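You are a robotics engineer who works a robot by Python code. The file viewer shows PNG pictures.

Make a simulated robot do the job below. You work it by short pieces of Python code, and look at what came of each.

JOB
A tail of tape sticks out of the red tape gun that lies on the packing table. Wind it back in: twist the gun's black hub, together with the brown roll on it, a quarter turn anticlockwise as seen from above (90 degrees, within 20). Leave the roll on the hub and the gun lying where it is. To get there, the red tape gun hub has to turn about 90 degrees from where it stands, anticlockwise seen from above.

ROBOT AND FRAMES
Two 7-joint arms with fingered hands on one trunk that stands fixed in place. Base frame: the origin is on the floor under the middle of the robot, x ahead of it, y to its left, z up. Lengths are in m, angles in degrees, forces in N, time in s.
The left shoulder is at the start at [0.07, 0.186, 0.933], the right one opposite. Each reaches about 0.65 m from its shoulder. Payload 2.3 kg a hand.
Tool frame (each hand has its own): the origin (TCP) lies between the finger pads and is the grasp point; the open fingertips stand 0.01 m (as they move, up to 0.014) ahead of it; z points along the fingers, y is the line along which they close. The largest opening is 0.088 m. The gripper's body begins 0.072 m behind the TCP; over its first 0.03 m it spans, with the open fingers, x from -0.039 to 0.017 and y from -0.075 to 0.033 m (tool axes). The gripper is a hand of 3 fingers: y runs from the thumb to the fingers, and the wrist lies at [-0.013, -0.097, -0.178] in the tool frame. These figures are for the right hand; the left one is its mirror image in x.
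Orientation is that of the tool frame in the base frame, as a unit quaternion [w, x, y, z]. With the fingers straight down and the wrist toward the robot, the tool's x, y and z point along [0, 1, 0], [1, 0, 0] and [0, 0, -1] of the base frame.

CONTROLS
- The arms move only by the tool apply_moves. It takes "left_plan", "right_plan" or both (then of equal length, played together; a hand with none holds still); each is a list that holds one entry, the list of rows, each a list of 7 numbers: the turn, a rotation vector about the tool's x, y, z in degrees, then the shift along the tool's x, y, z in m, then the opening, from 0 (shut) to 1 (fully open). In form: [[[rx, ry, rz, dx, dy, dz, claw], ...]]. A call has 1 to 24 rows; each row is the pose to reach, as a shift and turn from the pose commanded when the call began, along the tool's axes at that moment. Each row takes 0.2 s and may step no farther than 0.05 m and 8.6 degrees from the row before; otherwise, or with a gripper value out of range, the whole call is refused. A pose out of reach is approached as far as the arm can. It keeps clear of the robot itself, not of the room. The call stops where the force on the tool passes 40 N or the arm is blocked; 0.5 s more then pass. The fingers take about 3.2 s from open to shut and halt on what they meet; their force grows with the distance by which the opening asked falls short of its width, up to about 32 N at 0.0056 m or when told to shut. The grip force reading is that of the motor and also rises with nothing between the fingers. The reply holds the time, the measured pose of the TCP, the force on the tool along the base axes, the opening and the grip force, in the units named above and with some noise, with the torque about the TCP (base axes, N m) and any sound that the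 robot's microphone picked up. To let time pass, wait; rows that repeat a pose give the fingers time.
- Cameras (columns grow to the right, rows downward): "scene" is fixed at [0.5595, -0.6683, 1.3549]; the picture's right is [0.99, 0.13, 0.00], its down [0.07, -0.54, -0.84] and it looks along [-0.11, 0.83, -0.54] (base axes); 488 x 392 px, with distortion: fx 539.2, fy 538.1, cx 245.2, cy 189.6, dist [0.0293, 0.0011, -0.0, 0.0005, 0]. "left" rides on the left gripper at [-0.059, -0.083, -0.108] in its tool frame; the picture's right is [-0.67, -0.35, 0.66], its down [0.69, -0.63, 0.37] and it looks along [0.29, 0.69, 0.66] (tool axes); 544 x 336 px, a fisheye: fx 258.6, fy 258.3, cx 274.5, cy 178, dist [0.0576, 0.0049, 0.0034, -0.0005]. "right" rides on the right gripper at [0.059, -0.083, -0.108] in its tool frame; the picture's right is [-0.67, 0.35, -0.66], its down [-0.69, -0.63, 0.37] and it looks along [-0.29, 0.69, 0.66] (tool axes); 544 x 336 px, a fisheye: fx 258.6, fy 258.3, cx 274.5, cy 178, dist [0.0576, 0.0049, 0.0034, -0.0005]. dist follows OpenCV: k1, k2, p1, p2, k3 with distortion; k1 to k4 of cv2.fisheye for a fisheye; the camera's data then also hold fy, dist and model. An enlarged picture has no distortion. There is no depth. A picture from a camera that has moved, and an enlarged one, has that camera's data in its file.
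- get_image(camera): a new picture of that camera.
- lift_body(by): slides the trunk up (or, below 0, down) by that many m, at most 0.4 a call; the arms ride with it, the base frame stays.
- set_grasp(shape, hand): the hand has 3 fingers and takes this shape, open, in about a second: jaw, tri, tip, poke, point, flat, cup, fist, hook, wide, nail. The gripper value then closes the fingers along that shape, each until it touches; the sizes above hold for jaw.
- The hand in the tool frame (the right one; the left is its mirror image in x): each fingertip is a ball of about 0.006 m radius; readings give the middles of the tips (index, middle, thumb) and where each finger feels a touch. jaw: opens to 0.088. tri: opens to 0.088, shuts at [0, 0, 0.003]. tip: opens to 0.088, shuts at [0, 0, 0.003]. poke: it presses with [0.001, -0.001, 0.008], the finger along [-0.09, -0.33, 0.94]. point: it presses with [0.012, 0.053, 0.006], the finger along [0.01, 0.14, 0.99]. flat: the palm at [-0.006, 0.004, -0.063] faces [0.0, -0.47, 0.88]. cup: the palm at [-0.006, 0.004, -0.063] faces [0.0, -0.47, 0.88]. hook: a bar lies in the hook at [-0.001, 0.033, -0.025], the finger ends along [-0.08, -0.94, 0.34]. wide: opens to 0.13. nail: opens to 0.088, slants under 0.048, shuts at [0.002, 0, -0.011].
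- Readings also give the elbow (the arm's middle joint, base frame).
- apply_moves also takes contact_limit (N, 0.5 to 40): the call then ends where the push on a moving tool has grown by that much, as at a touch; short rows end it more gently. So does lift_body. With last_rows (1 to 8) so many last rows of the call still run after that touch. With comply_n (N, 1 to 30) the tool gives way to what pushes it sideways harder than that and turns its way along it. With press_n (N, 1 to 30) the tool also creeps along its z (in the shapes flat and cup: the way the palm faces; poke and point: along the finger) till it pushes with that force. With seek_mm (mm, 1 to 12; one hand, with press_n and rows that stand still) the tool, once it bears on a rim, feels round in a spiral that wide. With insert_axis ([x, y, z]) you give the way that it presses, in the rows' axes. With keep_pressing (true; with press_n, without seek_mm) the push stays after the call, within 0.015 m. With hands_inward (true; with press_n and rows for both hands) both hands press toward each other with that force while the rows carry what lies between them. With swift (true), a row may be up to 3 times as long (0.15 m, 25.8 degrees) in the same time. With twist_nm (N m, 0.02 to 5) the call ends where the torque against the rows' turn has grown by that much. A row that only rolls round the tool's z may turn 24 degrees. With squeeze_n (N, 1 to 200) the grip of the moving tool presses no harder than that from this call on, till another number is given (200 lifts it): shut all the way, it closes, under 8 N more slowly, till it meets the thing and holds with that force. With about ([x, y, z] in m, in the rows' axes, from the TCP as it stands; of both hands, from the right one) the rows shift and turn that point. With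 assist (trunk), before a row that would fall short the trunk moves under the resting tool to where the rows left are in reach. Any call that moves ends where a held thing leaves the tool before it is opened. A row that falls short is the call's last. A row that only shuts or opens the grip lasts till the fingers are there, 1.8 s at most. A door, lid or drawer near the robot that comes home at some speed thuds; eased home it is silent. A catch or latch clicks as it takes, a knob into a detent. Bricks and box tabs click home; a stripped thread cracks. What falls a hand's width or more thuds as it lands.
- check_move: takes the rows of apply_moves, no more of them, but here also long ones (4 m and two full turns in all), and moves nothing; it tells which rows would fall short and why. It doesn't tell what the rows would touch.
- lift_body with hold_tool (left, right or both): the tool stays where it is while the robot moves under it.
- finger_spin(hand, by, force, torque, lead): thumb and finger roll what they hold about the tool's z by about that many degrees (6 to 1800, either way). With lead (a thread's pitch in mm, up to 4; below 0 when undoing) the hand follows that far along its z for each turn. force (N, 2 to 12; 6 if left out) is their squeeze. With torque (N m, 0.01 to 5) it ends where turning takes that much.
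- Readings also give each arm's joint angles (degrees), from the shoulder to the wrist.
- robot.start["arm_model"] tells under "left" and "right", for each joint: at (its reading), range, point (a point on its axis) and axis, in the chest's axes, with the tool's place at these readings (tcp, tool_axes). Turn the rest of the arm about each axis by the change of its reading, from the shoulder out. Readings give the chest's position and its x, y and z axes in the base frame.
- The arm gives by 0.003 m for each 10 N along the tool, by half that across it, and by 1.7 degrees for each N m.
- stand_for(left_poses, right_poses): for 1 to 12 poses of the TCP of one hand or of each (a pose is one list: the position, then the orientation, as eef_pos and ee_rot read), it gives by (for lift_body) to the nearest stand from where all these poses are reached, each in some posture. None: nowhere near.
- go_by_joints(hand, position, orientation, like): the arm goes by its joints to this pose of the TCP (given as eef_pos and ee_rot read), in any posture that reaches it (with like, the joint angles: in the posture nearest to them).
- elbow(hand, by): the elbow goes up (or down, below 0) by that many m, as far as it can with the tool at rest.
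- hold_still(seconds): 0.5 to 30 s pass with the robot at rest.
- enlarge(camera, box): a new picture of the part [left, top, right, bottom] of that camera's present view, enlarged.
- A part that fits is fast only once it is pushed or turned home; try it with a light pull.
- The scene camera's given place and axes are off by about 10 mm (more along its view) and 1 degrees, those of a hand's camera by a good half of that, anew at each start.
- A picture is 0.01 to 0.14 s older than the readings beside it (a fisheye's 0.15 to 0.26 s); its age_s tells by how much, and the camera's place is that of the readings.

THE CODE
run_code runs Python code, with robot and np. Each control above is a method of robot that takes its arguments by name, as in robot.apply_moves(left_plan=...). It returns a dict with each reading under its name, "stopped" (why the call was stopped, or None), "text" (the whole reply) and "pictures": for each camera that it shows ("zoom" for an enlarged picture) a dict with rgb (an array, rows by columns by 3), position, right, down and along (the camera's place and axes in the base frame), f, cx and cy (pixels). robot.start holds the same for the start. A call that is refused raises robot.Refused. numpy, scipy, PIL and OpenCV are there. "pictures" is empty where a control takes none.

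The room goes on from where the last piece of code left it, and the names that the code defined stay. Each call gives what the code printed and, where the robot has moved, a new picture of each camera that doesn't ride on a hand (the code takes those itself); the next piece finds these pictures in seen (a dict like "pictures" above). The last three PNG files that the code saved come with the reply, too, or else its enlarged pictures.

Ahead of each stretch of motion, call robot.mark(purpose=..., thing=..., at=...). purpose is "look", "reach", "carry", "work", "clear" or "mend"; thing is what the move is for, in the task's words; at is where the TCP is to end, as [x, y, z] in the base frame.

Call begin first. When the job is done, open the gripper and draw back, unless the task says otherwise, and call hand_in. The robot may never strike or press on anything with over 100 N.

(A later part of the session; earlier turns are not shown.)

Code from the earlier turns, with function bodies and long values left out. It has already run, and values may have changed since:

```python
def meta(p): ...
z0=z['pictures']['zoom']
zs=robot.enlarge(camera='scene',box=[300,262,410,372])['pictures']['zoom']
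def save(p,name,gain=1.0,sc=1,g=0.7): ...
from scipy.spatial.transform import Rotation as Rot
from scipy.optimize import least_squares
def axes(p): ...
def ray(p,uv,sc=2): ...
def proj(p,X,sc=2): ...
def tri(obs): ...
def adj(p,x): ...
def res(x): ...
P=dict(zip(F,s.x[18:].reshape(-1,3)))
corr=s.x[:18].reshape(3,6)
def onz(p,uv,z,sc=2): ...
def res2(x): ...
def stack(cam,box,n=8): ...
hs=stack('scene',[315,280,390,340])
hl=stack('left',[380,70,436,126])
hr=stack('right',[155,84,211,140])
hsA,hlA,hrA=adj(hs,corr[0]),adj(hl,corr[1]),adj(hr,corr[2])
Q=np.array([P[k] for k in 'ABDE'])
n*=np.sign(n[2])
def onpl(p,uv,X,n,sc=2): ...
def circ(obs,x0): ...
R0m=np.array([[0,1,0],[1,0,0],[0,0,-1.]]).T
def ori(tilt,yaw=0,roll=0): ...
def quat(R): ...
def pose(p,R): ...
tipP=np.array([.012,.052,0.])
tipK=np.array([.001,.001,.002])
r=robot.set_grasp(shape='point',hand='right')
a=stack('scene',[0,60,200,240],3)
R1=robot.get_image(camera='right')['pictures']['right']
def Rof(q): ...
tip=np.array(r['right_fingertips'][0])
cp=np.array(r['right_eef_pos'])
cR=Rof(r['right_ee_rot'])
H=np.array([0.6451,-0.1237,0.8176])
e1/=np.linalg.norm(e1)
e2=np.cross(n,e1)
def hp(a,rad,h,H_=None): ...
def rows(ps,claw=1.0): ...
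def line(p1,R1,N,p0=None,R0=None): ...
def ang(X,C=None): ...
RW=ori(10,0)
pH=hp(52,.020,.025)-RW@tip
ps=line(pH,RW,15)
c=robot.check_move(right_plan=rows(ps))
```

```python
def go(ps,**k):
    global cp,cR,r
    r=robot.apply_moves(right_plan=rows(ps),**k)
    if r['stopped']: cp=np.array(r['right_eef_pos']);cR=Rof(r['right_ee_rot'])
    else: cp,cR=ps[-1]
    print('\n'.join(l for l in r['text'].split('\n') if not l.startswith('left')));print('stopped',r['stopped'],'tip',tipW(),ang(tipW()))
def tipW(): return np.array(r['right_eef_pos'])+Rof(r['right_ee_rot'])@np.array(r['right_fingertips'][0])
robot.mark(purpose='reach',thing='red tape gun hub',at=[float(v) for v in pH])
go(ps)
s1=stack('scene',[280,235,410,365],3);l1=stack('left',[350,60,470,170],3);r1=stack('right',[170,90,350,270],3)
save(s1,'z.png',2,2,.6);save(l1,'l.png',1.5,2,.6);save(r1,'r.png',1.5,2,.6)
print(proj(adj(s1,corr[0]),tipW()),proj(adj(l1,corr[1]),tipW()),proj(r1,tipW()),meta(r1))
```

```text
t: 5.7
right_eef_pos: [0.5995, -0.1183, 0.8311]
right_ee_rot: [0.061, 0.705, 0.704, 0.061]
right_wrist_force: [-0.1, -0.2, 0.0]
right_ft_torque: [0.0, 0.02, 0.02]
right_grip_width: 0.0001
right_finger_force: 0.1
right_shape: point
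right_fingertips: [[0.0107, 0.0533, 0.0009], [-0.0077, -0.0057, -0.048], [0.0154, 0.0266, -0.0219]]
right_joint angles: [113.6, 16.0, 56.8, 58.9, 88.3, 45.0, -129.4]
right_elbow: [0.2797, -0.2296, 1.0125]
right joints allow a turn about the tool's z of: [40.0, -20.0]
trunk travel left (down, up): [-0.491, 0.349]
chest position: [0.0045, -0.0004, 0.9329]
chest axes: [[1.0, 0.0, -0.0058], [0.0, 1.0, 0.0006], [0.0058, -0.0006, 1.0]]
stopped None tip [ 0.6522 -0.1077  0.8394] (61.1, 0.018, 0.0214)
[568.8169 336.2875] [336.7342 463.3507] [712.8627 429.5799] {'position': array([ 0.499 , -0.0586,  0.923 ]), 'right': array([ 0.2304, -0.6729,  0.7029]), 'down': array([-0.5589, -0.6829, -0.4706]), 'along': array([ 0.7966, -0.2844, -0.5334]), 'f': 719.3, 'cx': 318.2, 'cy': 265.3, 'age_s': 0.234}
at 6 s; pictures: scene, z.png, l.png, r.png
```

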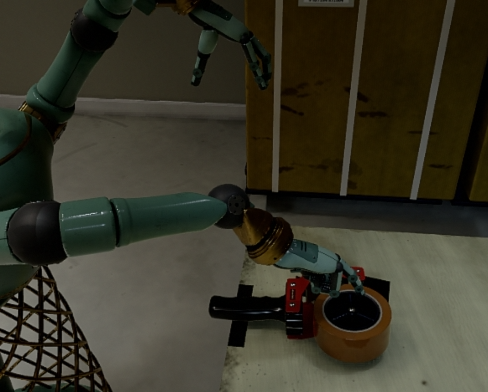

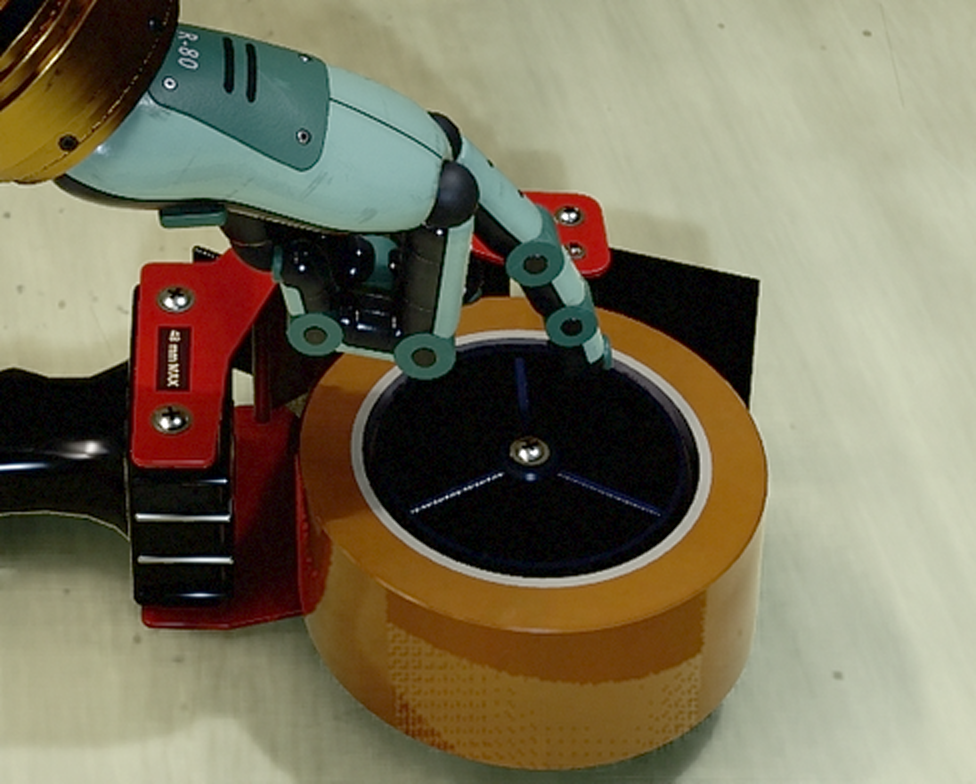

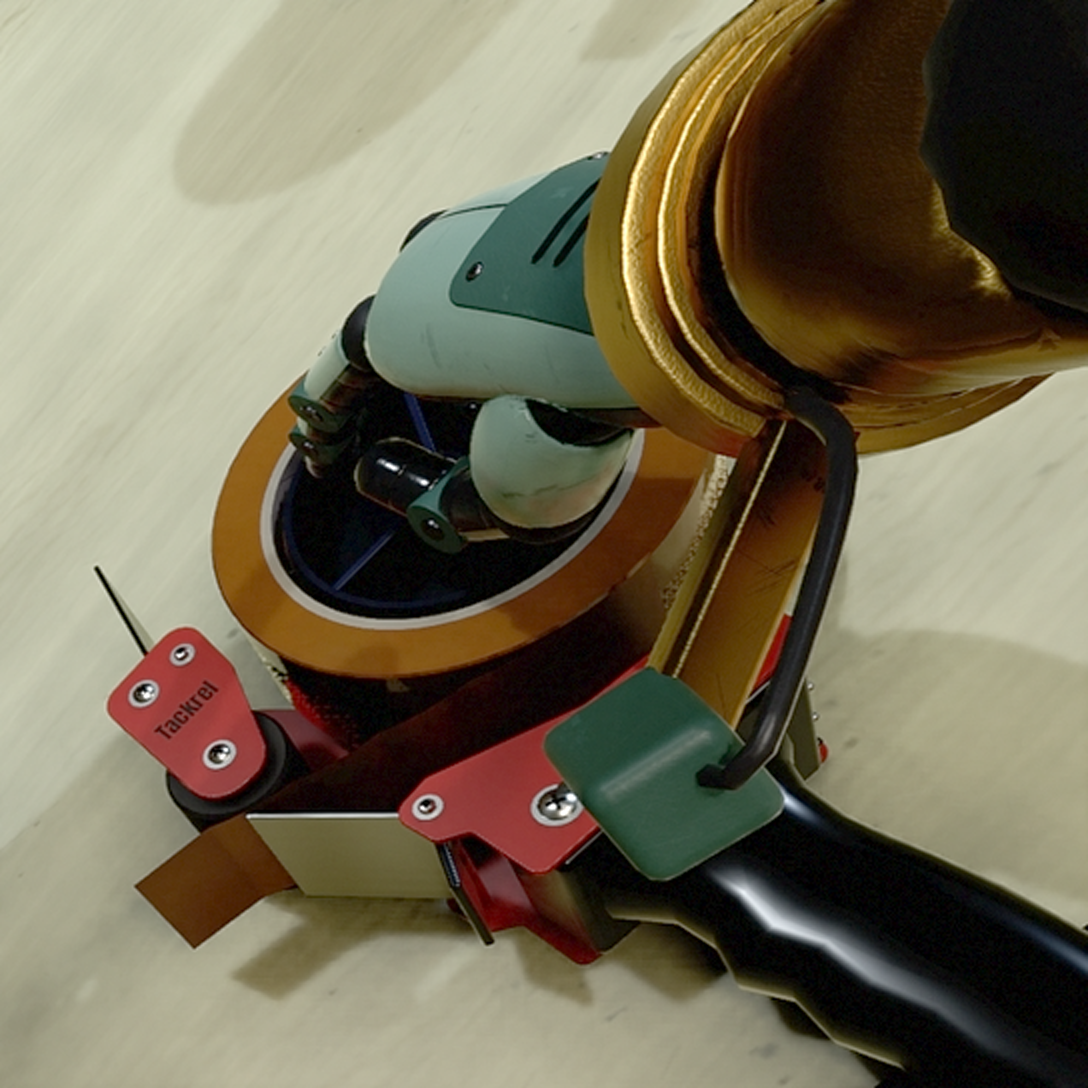

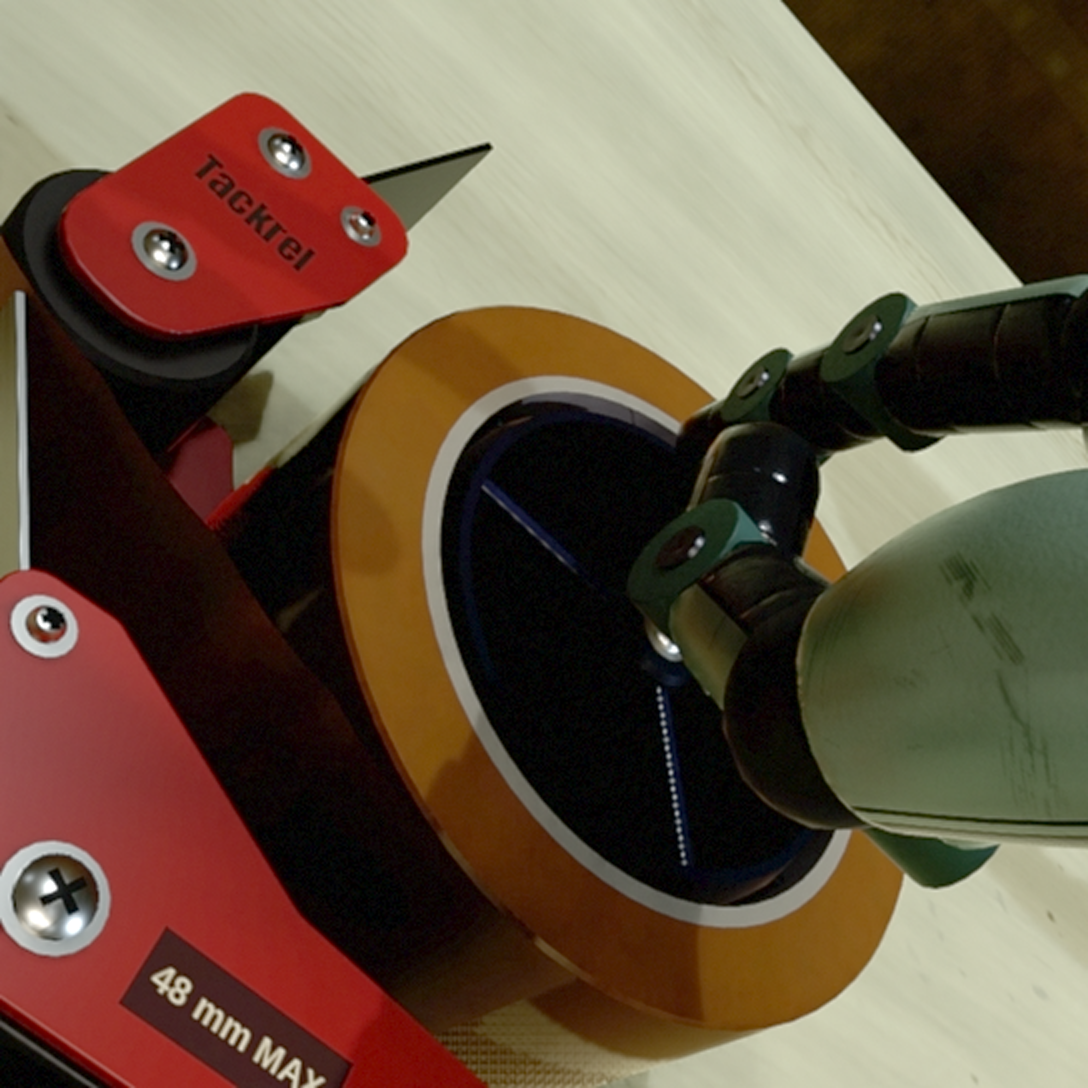

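```python
s2_=stack('scene',[325,262,390,327],6);l2_=stack('left',[375,70,425,120],6)
save(s2_,'z.png',5,2,.55);save(l2_,'l.png',4,2,.55)
sA,lA=adj(s1,corr[0]),adj(l1,corr[1])
for nm,a_,b_ in [('tip',(589,353),(325,458)),('E',(568,214),(144,692)),('A',(175,298),(558,803))]:
    X,e=tri([(sA,a_),(lA,b_)]);print(nm,X,np.array(e),ang(X))
# right camera placed in the gun's frame
ob={'D':(164,250),'E':(286,152),'F':(362,225),'C':(46,623),'A':(56,896),'blade':(490,146),'s1':(485,486)}
f=lambda x:np.r_[np.concatenate([proj(adj(r1,x),P[k])-ob[k] for k in ob])/2,(x[3:]-corr[2][3:])/.005]
sx=least_squares(f,corr[2]);print(sx.x,sx.cost);rA=adj(r1,sx.x)
for nm,a_,b_ in [('thumbIP',(686,545),(432,527)),('DIP',(757,381),(309,448)),('PIP',(862,334),(311,410))]:
    X,e=tri([(rA,a_),(lA,b_)]);print(nm,X,np.array(e),ang(X))
for nm,a_,b_ in [('tip',(712,445),(589,353))]:
    X,e=tri([(rA,a_),(sA,b_)]);print(nm,X,np.array(e),ang(X))
```

```text
tip [ 0.6576 -0.1087  0.8363] [0.0008 0.0008] (46.8, 0.0203, 0.0179)
E [ 0.6576 -0.0444  0.8209] [0.0002 0.0002] (80.9, 0.0803, 0.0034)
A [ 0.5626 -0.0784  0.8139] [0. 0.] (151.2, 0.0941, 0.003)
[-0.0048  0.0014  0.0034  0.0076 -0.0059  0.0073] 2.891400181817249
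thumbIP [ 0.6091 -0.1007  0.8533] [0.0001 0.0001] (145.9, 0.0401, 0.0385)
DIP [ 0.6519 -0.1038  0.8505] [0. 0.] (64.5, 0.0215, 0.0326)
PIP [ 0.6443 -0.1045  0.8679] [0.0002 0.0002] (81.1, 0.0187, 0.0505)
tip [ 0.6571 -0.1092  0.8365] [0.0003 0.0003] (46.9, 0.0196, 0.0181)
at 6 s; pictures: z.png, l.png
```

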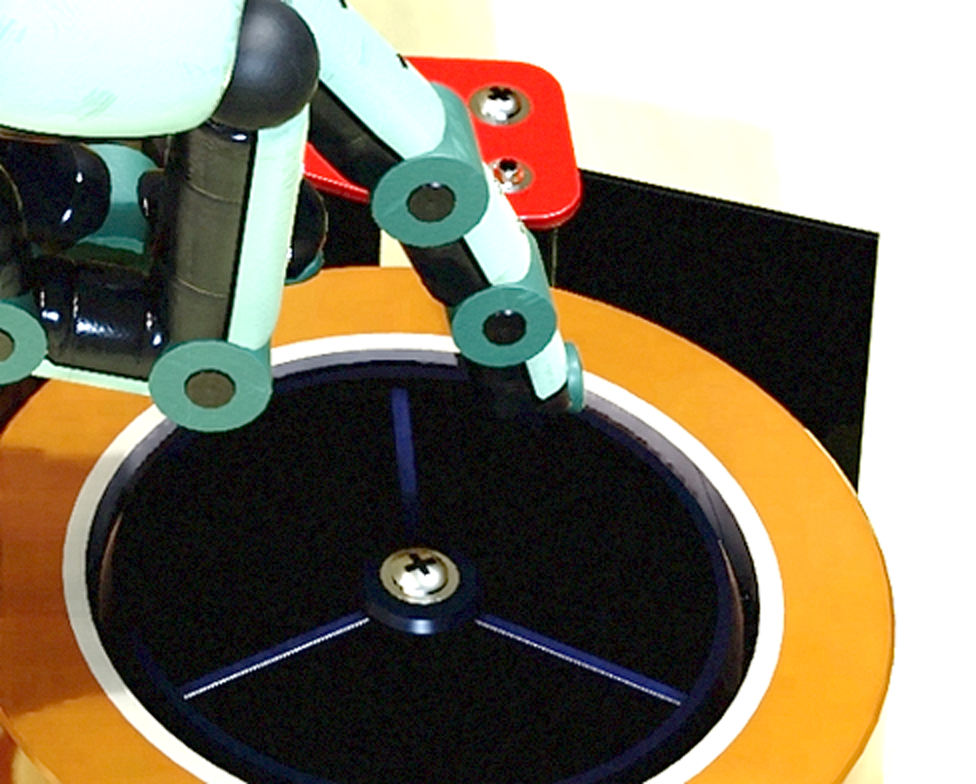

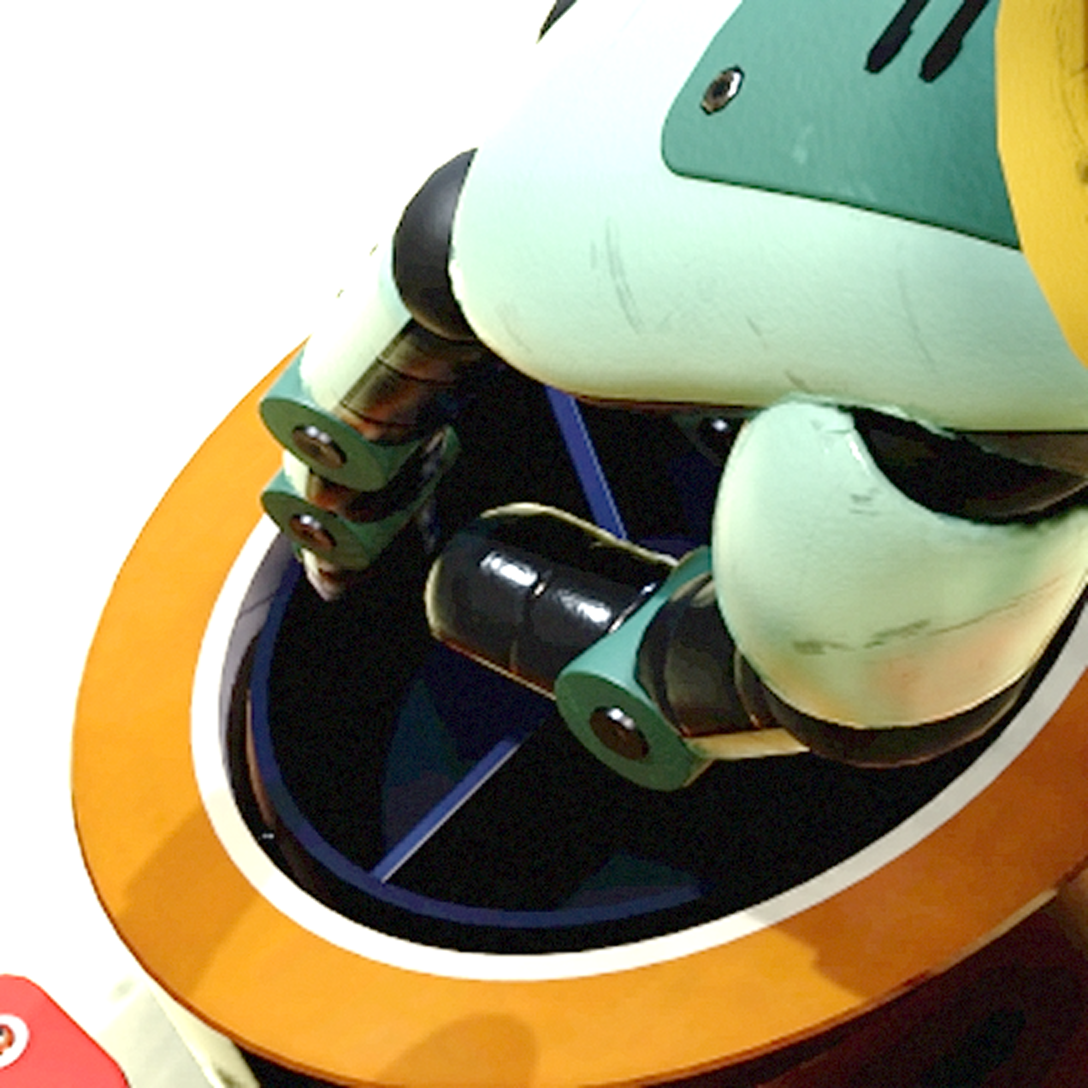

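```python
tipPic=np.array([0.6572,-0.1094,0.8370])
D=tipPic-cp   # commanded TCP -> fingertip in the pictures' frame
off=tipPic-tipW()
pI=hp(54,.0205,-.0055)-D
robot.mark(purpose='reach',thing='red tape gun hub',at=[float(v) for v in pI])
go(line(pI,RW,5),contact_limit=3)
print(ang(tipW()+off))
def look():
    global s3,l3,r3
    s3=stack('scene',[280,235,410,365],4);l3=stack('left',[350,60,470,170],3);r3=stack('right',[150,70,370,290],3)
    save(s3,'z.png',3,2,.55);save(l3,'l.png',2,2,.55);save(r3,'r.png',2,2,.55)
look()
```

```text
t: 7.4
right_eef_pos: [0.6008, -0.1164, 0.8165]
right_ee_rot: [0.06, 0.704, 0.705, 0.063]
right_wrist_force: [1.3, -0.1, 1.9]
right_ft_torque: [0.03, -0.11, -0.01]
right_grip_width: 0.0001
right_finger_force: 0.1
right_shape: point
right_fingertips: [[0.0121, 0.0533, -0.0006], [-0.0077, -0.0057, -0.048], [0.0154, 0.0266, -0.0219]]
right_touch: [[0.0124, 0.053, 0.0037], -, -]
right_joint angles: [111.9, 15.8, 55.6, 59.4, 86.2, 42.9, -126.8]
right_elbow: [0.2847, -0.2304, 1.005]
right joints allow a turn about the tool's z of: [40.0, -20.0]
trunk travel left (down, up): [-0.491, 0.349]
chest position: [0.004, -0.0004, 0.9329]
chest axes: [[1.0, 0.0, -0.0052], [0.0, 1.0, 0.0006], [0.0052, -0.0006, 1.0]]
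stopped in row 5 (right hand): the force on the tool changed by as much as was asked; the commanded pose now lies on the row's line, as far along as the tool got
stopped stopped in row 5 (right hand): the force on the tool changed by as much as was asked; the commanded pose now lies on the row's line, as far along as the tool got tip [ 0.6532 -0.1042  0.8264] (65.7, 0.0212, 0.0084)
(52.5, 0.0222, 0.0057)
at 7 s; pictures: scene, z.png, l.png, r.png
```

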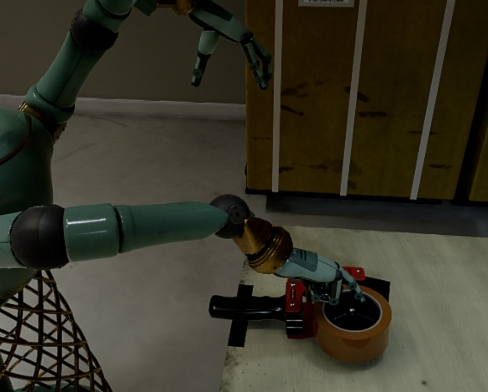

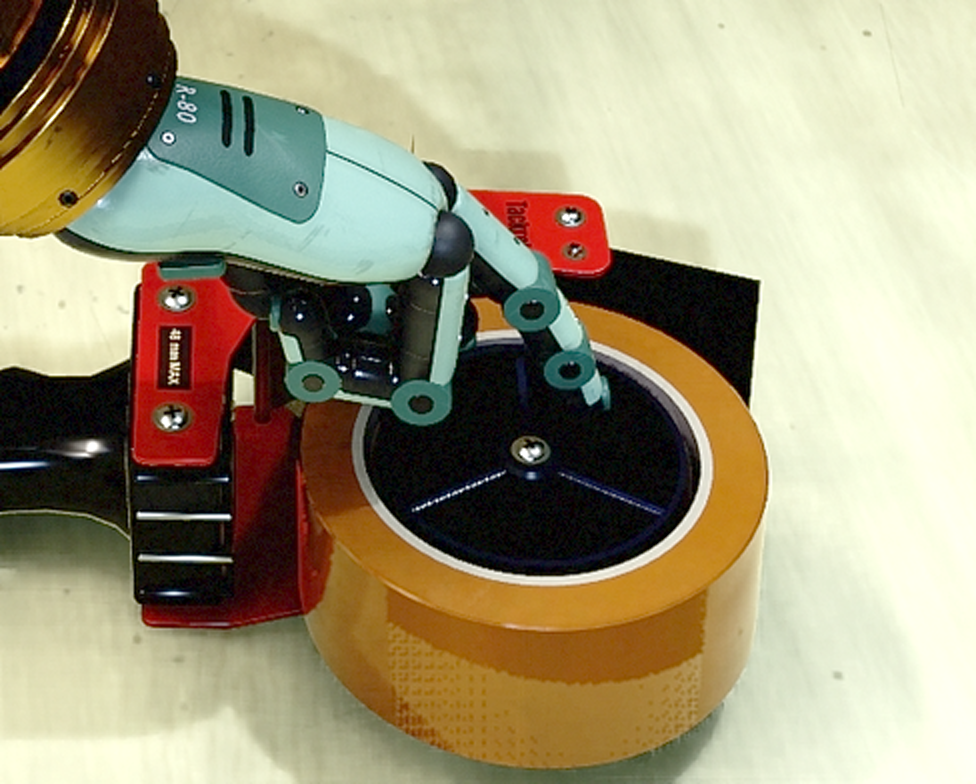

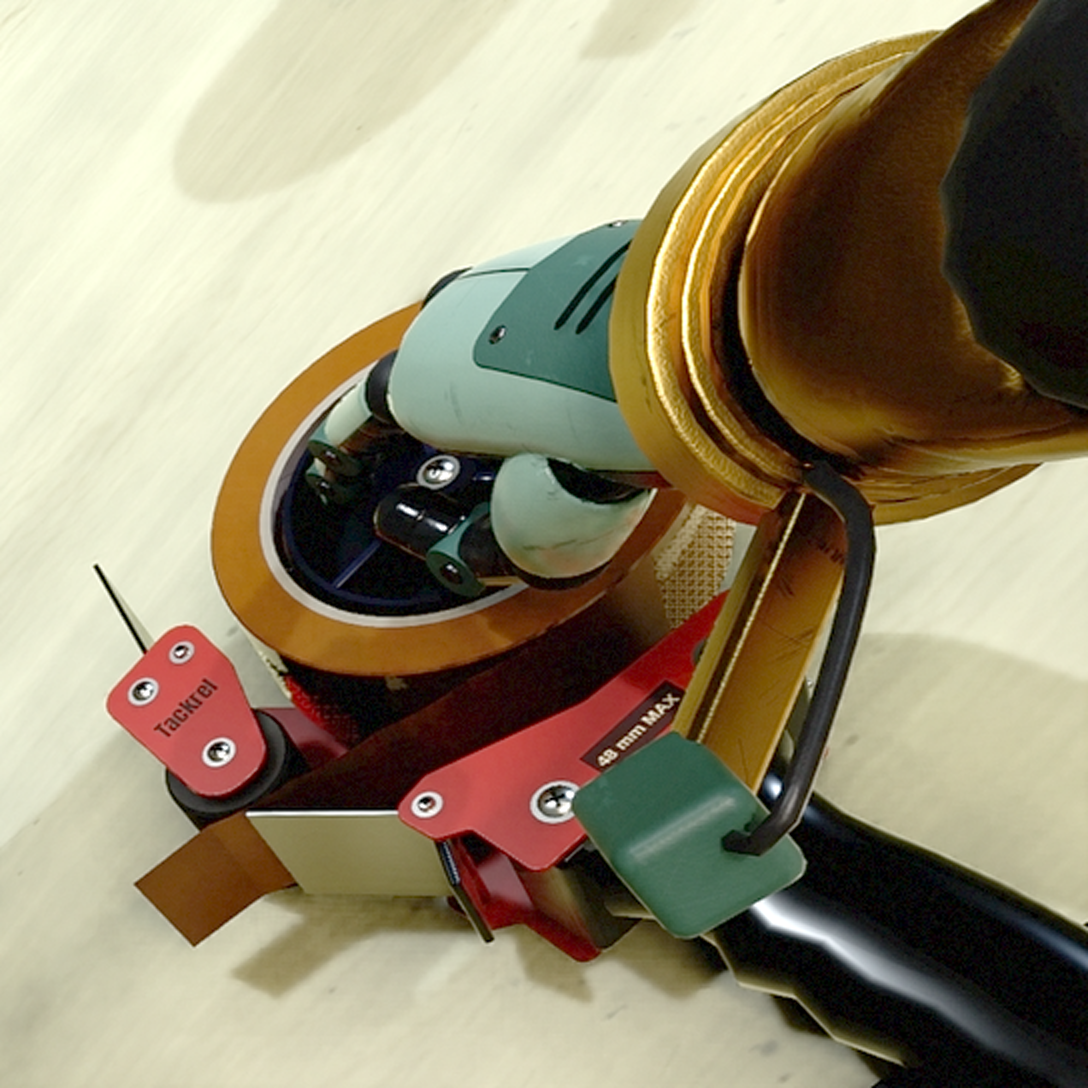

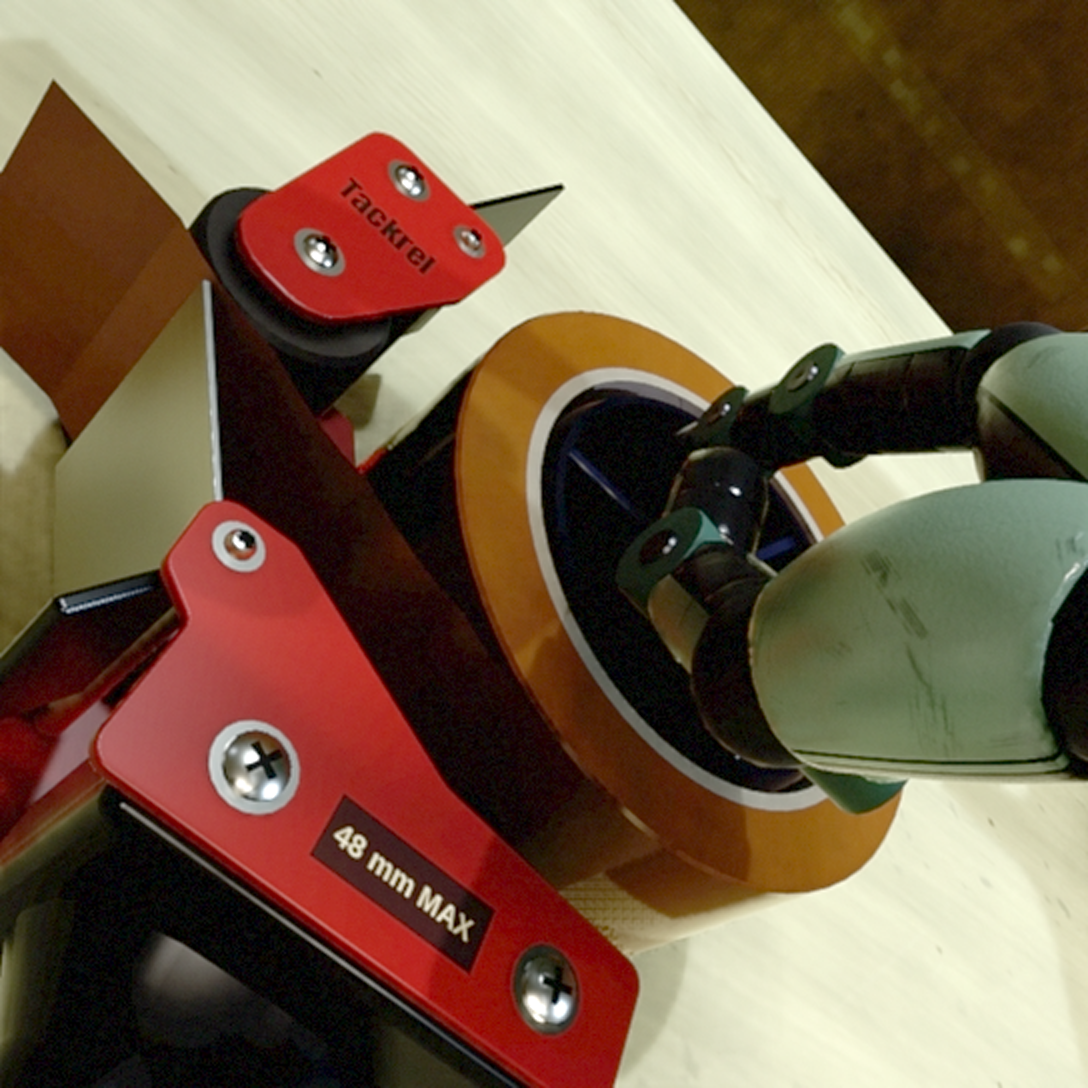

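```python
a0,rad0,h0=ang(tipW()+off);print(a0,rad0,h0)
a0=52.;rad0=.0215
def arc(a_from,a_to,rad,N):
    return [(cp+hp(a,rad,0)-hp(a_from,rad,0),cR) for a in np.linspace(a_from,a_to,N+1)[1:]]
ps=arc(a0,a0+32,rad0,8)
robot.mark(purpose='work',thing='red tape gun hub',at=[float(v) for v in ps[-1][0]])
go(ps,press_n=4,keep_pressing=True)
print(ang(tipW()+off));look()
```

```text
52.5 0.0222 0.0057
t: 9.5
right_eef_pos: [0.5901, -0.1135, 0.8146]
right_ee_rot: [0.062, 0.706, 0.703, 0.065]
right_wrist_force: [1.1, -0.5, 5.1]
right_still pressing with: 4
right_ft_torque: [0.04, -0.29, -0.05]
right_grip_width: 0.0001
right_finger_force: 0.1
right_shape: point
right_fingertips: [[0.0122, 0.0538, -0.0001], [-0.0077, -0.0057, -0.048], [0.0154, 0.0266, -0.0219]]
right_touch: [[0.0105, 0.0544, 0.0034], -, -]
right_joint angles: [113.9, 17.0, 54.0, 65.3, 82.8, 42.6, -120.7]
right_elbow: [0.2803, -0.2368, 1.0132]
right joints allow a turn about the tool's z of: [50.0, -20.0]
trunk travel left (down, up): [-0.491, 0.349]
chest position: [0.0049, -0.0, 0.9329]
chest axes: [[1.0, 0.0, -0.0049], [0.0, 1.0, 0.0005], [0.0049, -0.0005, 1.0]]
stopped None tip [ 0.6431 -0.1015  0.8244] (93.9, 0.0221, 0.0072)
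(80.7, 0.0206, 0.0044)
at 10 s; pictures: scene, z.png, l.png, r.png
```

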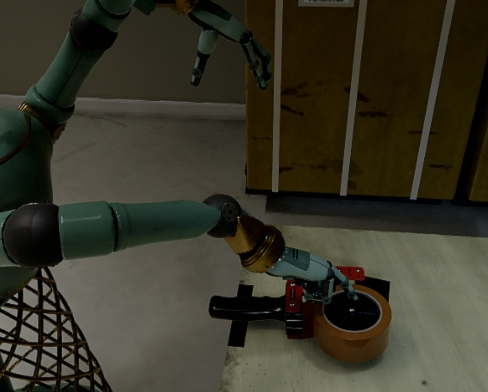

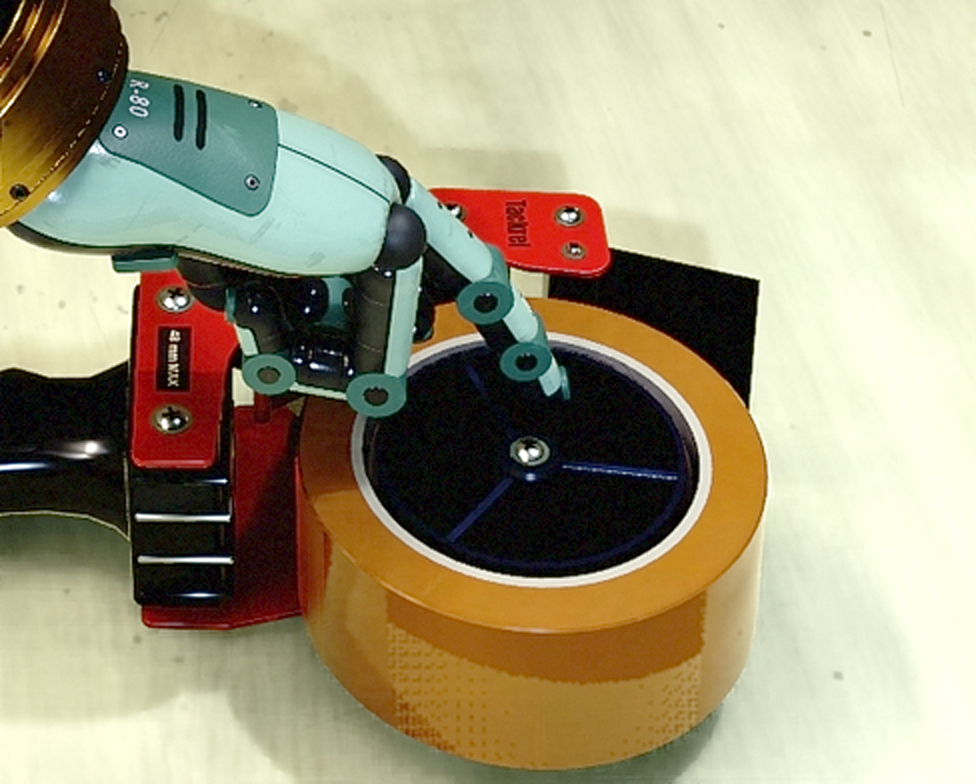

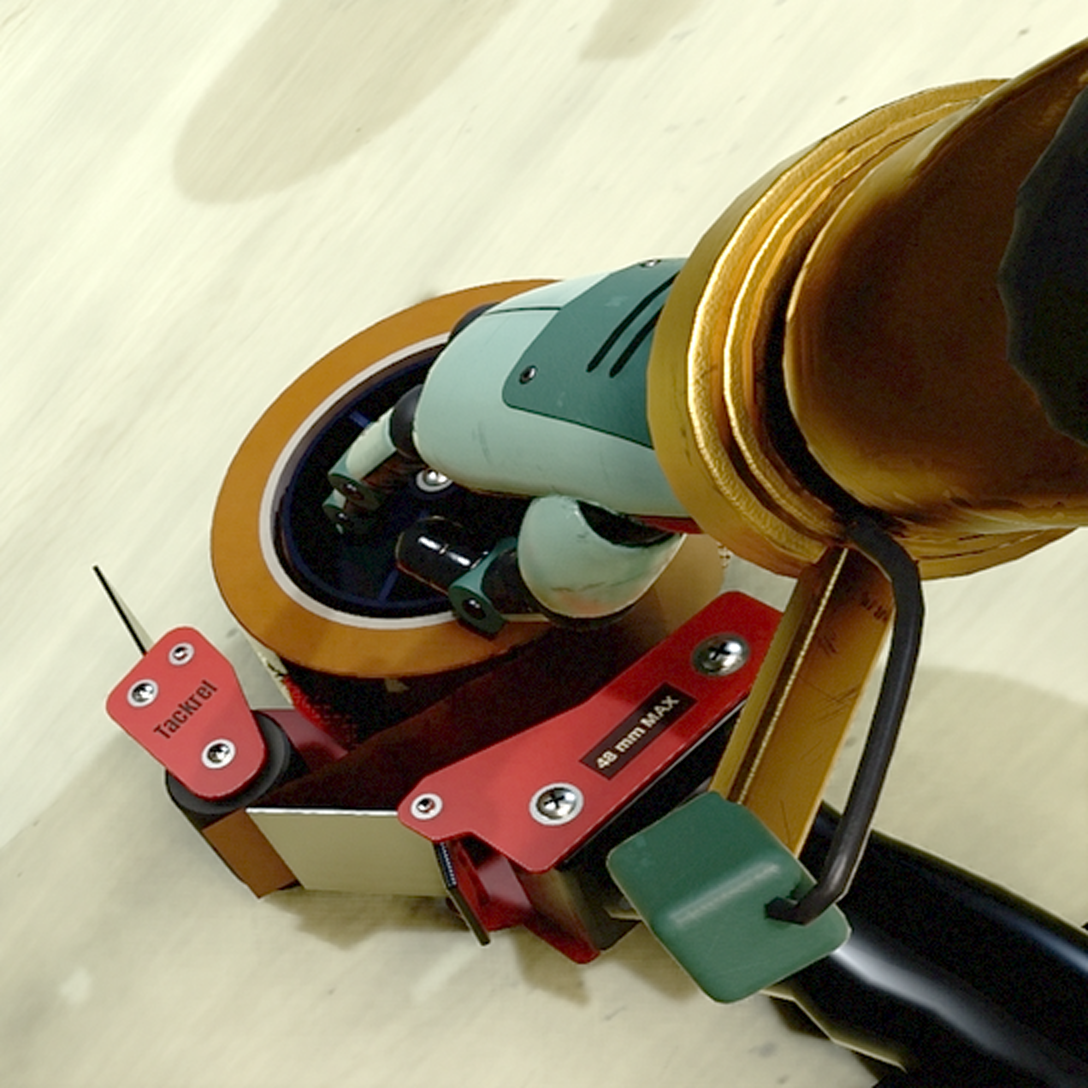

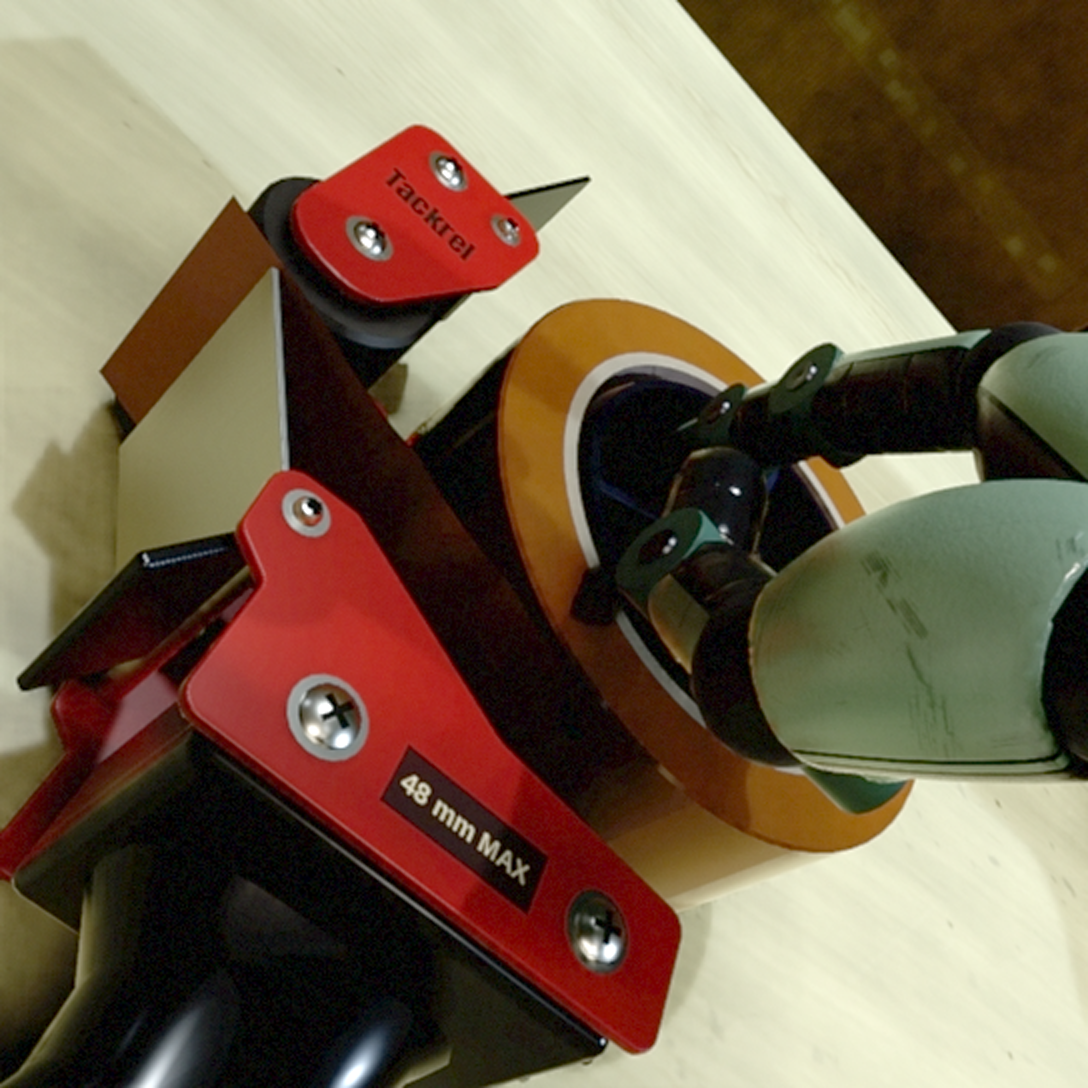

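```python
from scipy.ndimage import map_coordinates
def spokes(p,C=None):
    C=H if C is None else C
    pa=adj(p,corr[0]);im=p['rgb'].astype(float);b=np.clip(im[...,2]-.5*im[...,1]-.3*im[...,0],0,12)
    A=np.arange(0,120,.5);sc=[]
    for a in A:
        X=np.array([hp(a+k*120,q,-.0017,C) for k in range(3) for q in np.linspace(.012,.029,18)])
        uv=proj(pa,X,1);sc.append(map_coordinates(b,[uv[:,1],uv[:,0]],order=1).mean())
    return A[int(np.argmax(sc))]
print(spokes(s1),spokes(s3))
sA3=adj(s3,corr[0])
print([ang(onpl(sA3,uv,H-n*.0017,n)) for uv in [(468,366),(449,542),(678,477)]])
print([ang(onpl(sA3,uv,H-n*.0017,n)) for uv in [(520,360),(412,512),(660,514)]])
X,e=tri([(adj(r3,sx.x),(724,409)),(adj(l3,corr[1]),(340,517))]);print('DIP',X,e,'tip',ang(X+tipPic-np.array([0.6519,-0.1038,0.8505])))
```

```text
93.0 113.5
[(113.7, 0.0324, -0.0017), (234.6, 0.0325, -0.0017), (352.5, 0.0328, -0.0017)]
[(91.6, 0.0322, -0.0017), (213.7, 0.0322, -0.0017), (330.2, 0.0318, -0.0017)]
DIP [ 0.6417 -0.0991  0.8365] [np.float64(0.00038393833367471455), np.float64(0.0003839383336747902)] tip (82.9, 0.0191, 0.0055)
at 10 s; pictures: none, as the robot has not moved
```

```python
cp=np.array(r['right_eef_pos'])
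ps=arc(82,82+80,.0208,18)
robot.mark(purpose='work',thing='red tape gun hub',at=[float(v) for v in ps[-1][0]])
go(ps,press_n=4.5,keep_pressing=True)
print(ang(tipW()+off));look();print('turn',(spokes(s3)-92)%120)
```

```text
t: 13.6
right_eef_pos: [0.5679, -0.1279, 0.8131]
right_ee_rot: [0.067, 0.705, 0.703, 0.064]
right_wrist_force: [2.3, -1.1, 6.2]
right_still pressing with: 4.5
right_ft_torque: [0.11, -0.36, 0.0]
right_grip_width: 0.0807
right_finger_force: 0.0
right_shape: point
right_fingertips: [[0.0122, 0.0518, -0.0012], [-0.0077, -0.0057, -0.048], [0.0154, 0.0266, -0.0219]]
right_touch: [[0.0142, 0.0542, 0.0044], -, -]
right_joint angles: [118.7, 22.9, 51.0, 78.5, 76.4, 42.4, -111.9]
right_elbow: [0.2705, -0.2569, 1.027]
right joints allow a turn about the tool's z of: [60.0, -30.0]
trunk travel left (down, up): [-0.491, 0.349]
chest position: [0.0046, -0.0, 0.9329]
chest axes: [[1.0, 0.0, -0.0046], [0.0, 1.0, 0.0005], [0.0046, -0.0005, 1.0]]
stopped None tip [ 0.6186 -0.1158  0.8238] (163.3, 0.0271, 0.0082)
(163.9, 0.022, 0.0055)
turn 101.5
at 14 s; pictures: scene, z.png, l.png, r.png
```

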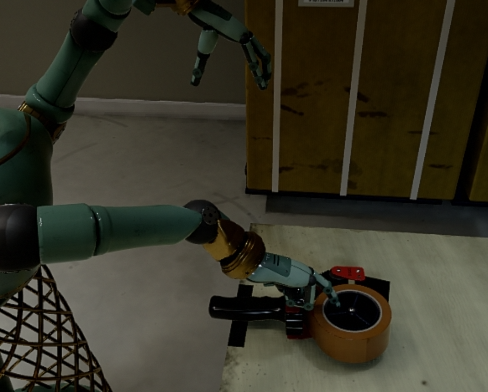

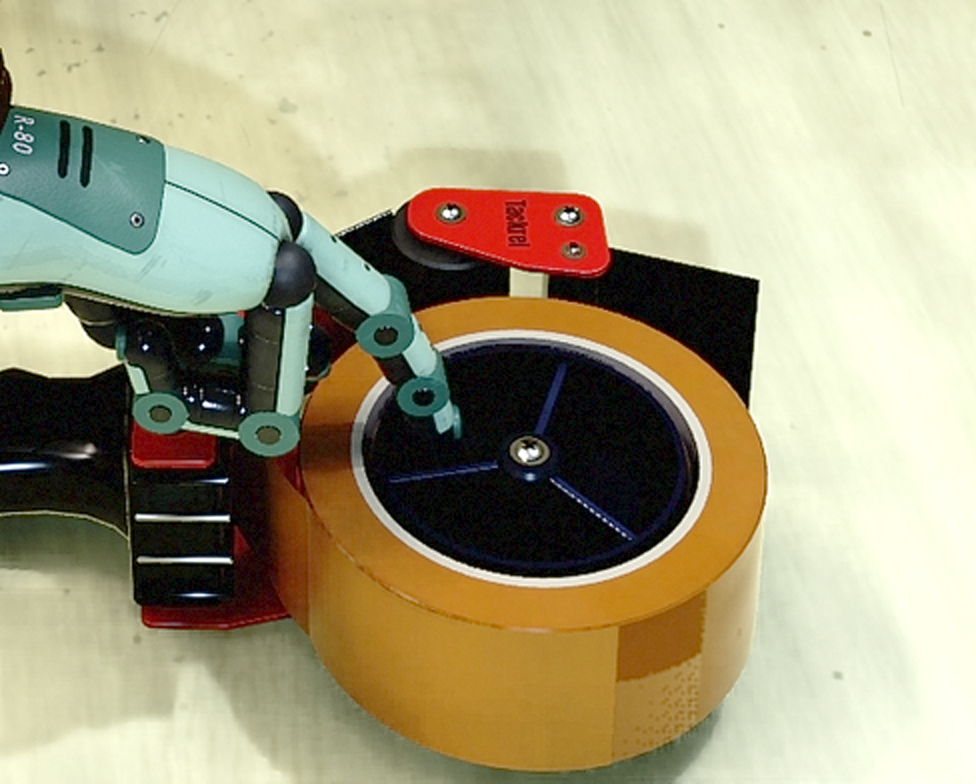

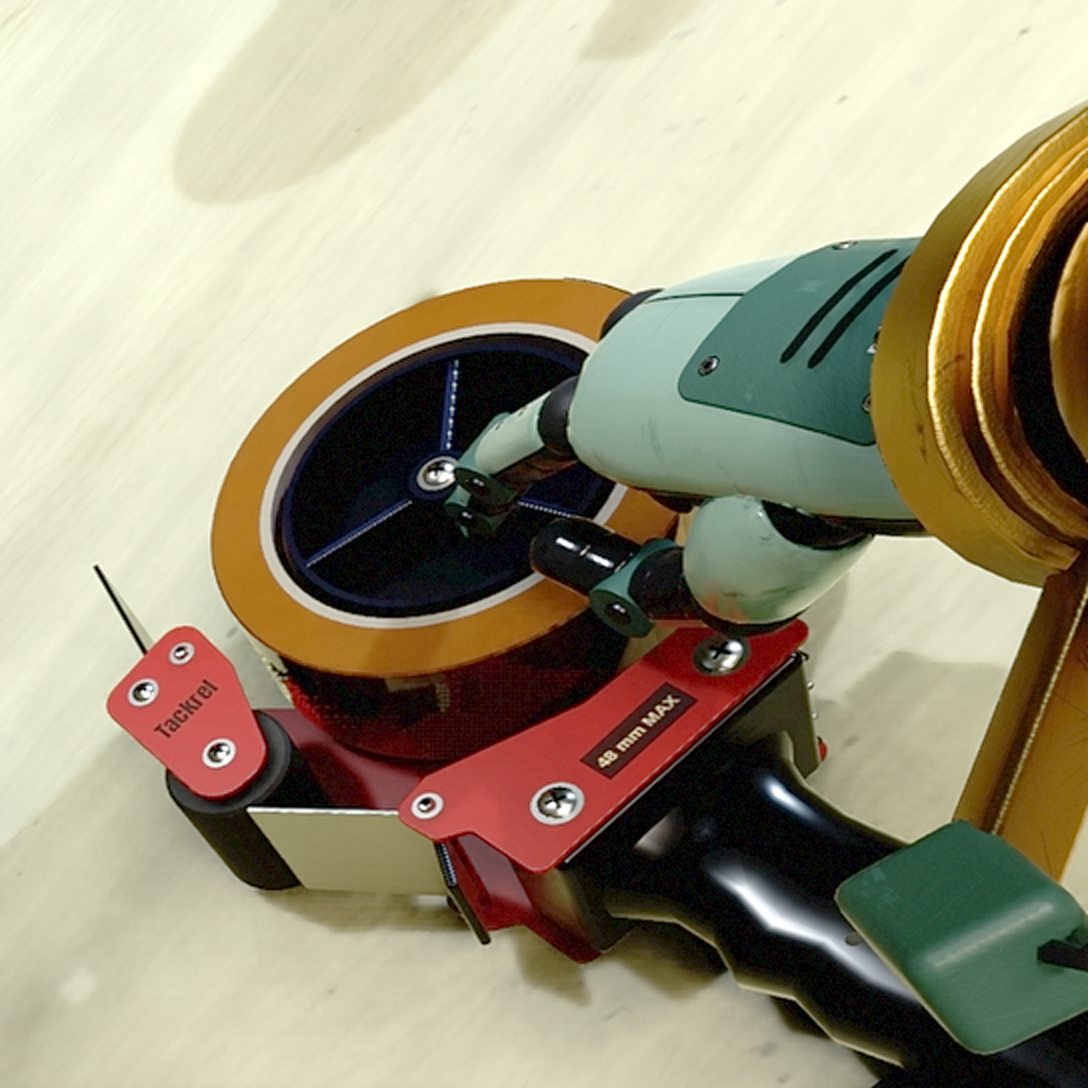

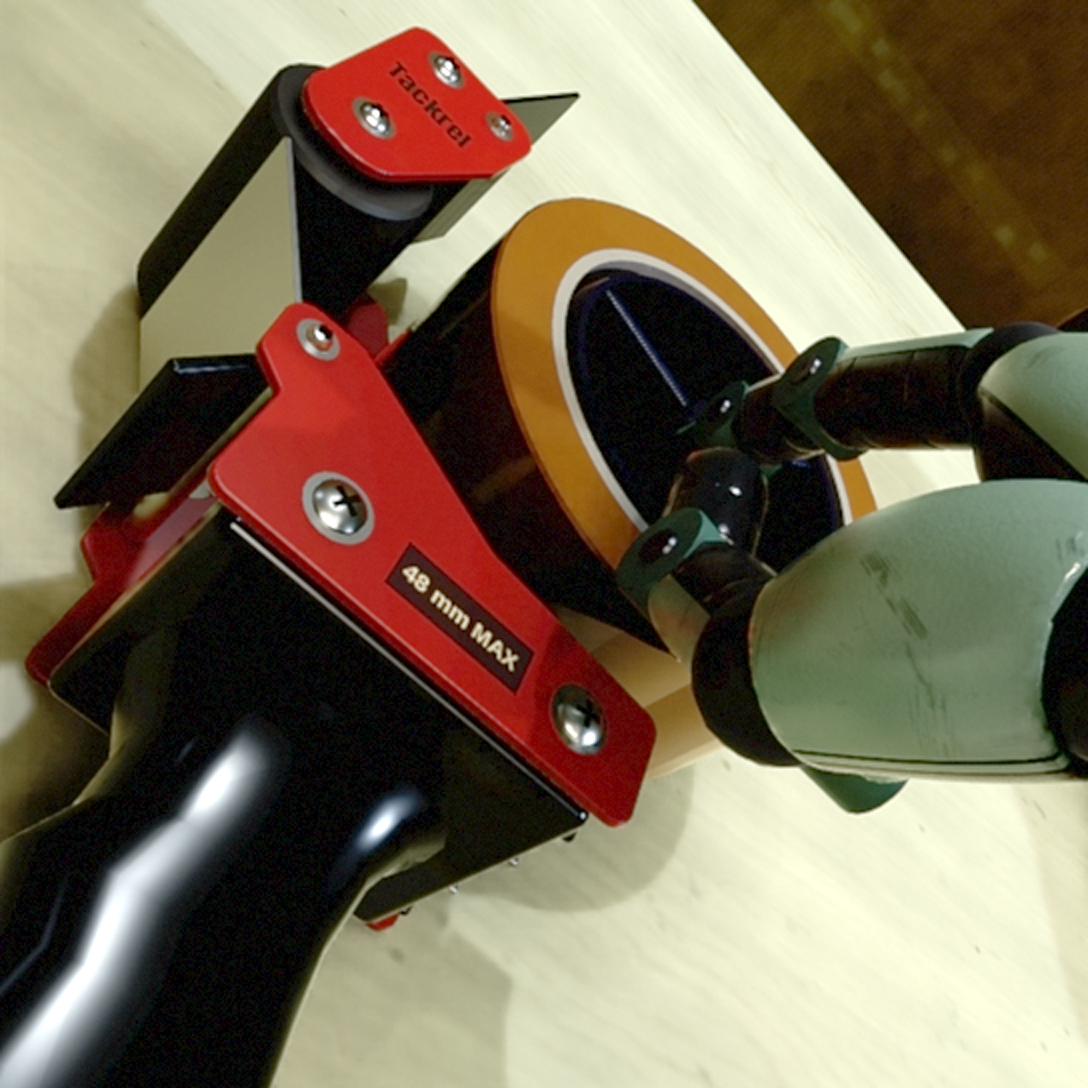

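```python
cp=np.array(r['right_eef_pos'])
back=np.array([-.07,-.04,0])
ps=[(cp+n*h+back*b,cR) for h,b in [(.003,0),(.009,0),(.02,0),(.038,.05),(.06,.2),(.082,.45),(.1,.72),(.112,.92),(.116,1)]]
robot.mark(purpose='clear',thing='red tape gun hub',at=[float(v) for v in ps[-1][0]])
go(ps)
sF=stack('scene',[300,262,410,372],4);print('start',spokes(zs),'now',spokes(sF),'turn',(spokes(sF)-92)%120)
zF=stack('scene',[195,240,415,392],3)
both=dict(zF);both['rgb']=np.hstack([z0['rgb'],zF['rgb']]);save(both,'both.png',2,1.5,.6)
save(sF,'z.png',2,2,.6);save(robot.get_image(camera='right')['pictures']['right'],'r.png',1.2,2)
```

```text
t: 16.7
right_eef_pos: [0.4891, -0.1635, 0.9261]
right_ee_rot: [0.062, 0.705, 0.704, 0.06]
right_wrist_force: [-0.2, -0.2, -0.5]
right_ft_torque: [0.0, 0.0, -0.01]
right_grip_width: 0.0807
right_finger_force: 0.0
right_shape: point
right_fingertips: [[0.0111, 0.0522, 0.0001], [-0.0077, -0.0057, -0.048], [0.0154, 0.0266, -0.0219]]
right_joint angles: [142.5, 38.5, 55.2, 97.5, 90.1, 58.5, -122.4]
right_elbow: [0.1967, -0.314, 1.0772]
right joints allow a turn about the tool's z of: [90.0, -30.0]
trunk travel left (down, up): [-0.491, 0.349]
chest position: [0.0052, -0.0016, 0.934]
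chest axes: [[1.0, 0.0, -0.0049], [0.0, 1.0, 0.0013], [0.0049, -0.0013, 1.0]]
stopped None tip [ 0.5406 -0.1525  0.9349] (197.6, 0.1003, 0.1243)
start 92.0 now 76.0 turn 104.0
at 17 s; pictures: scene, both.png, z.png, r.png
```

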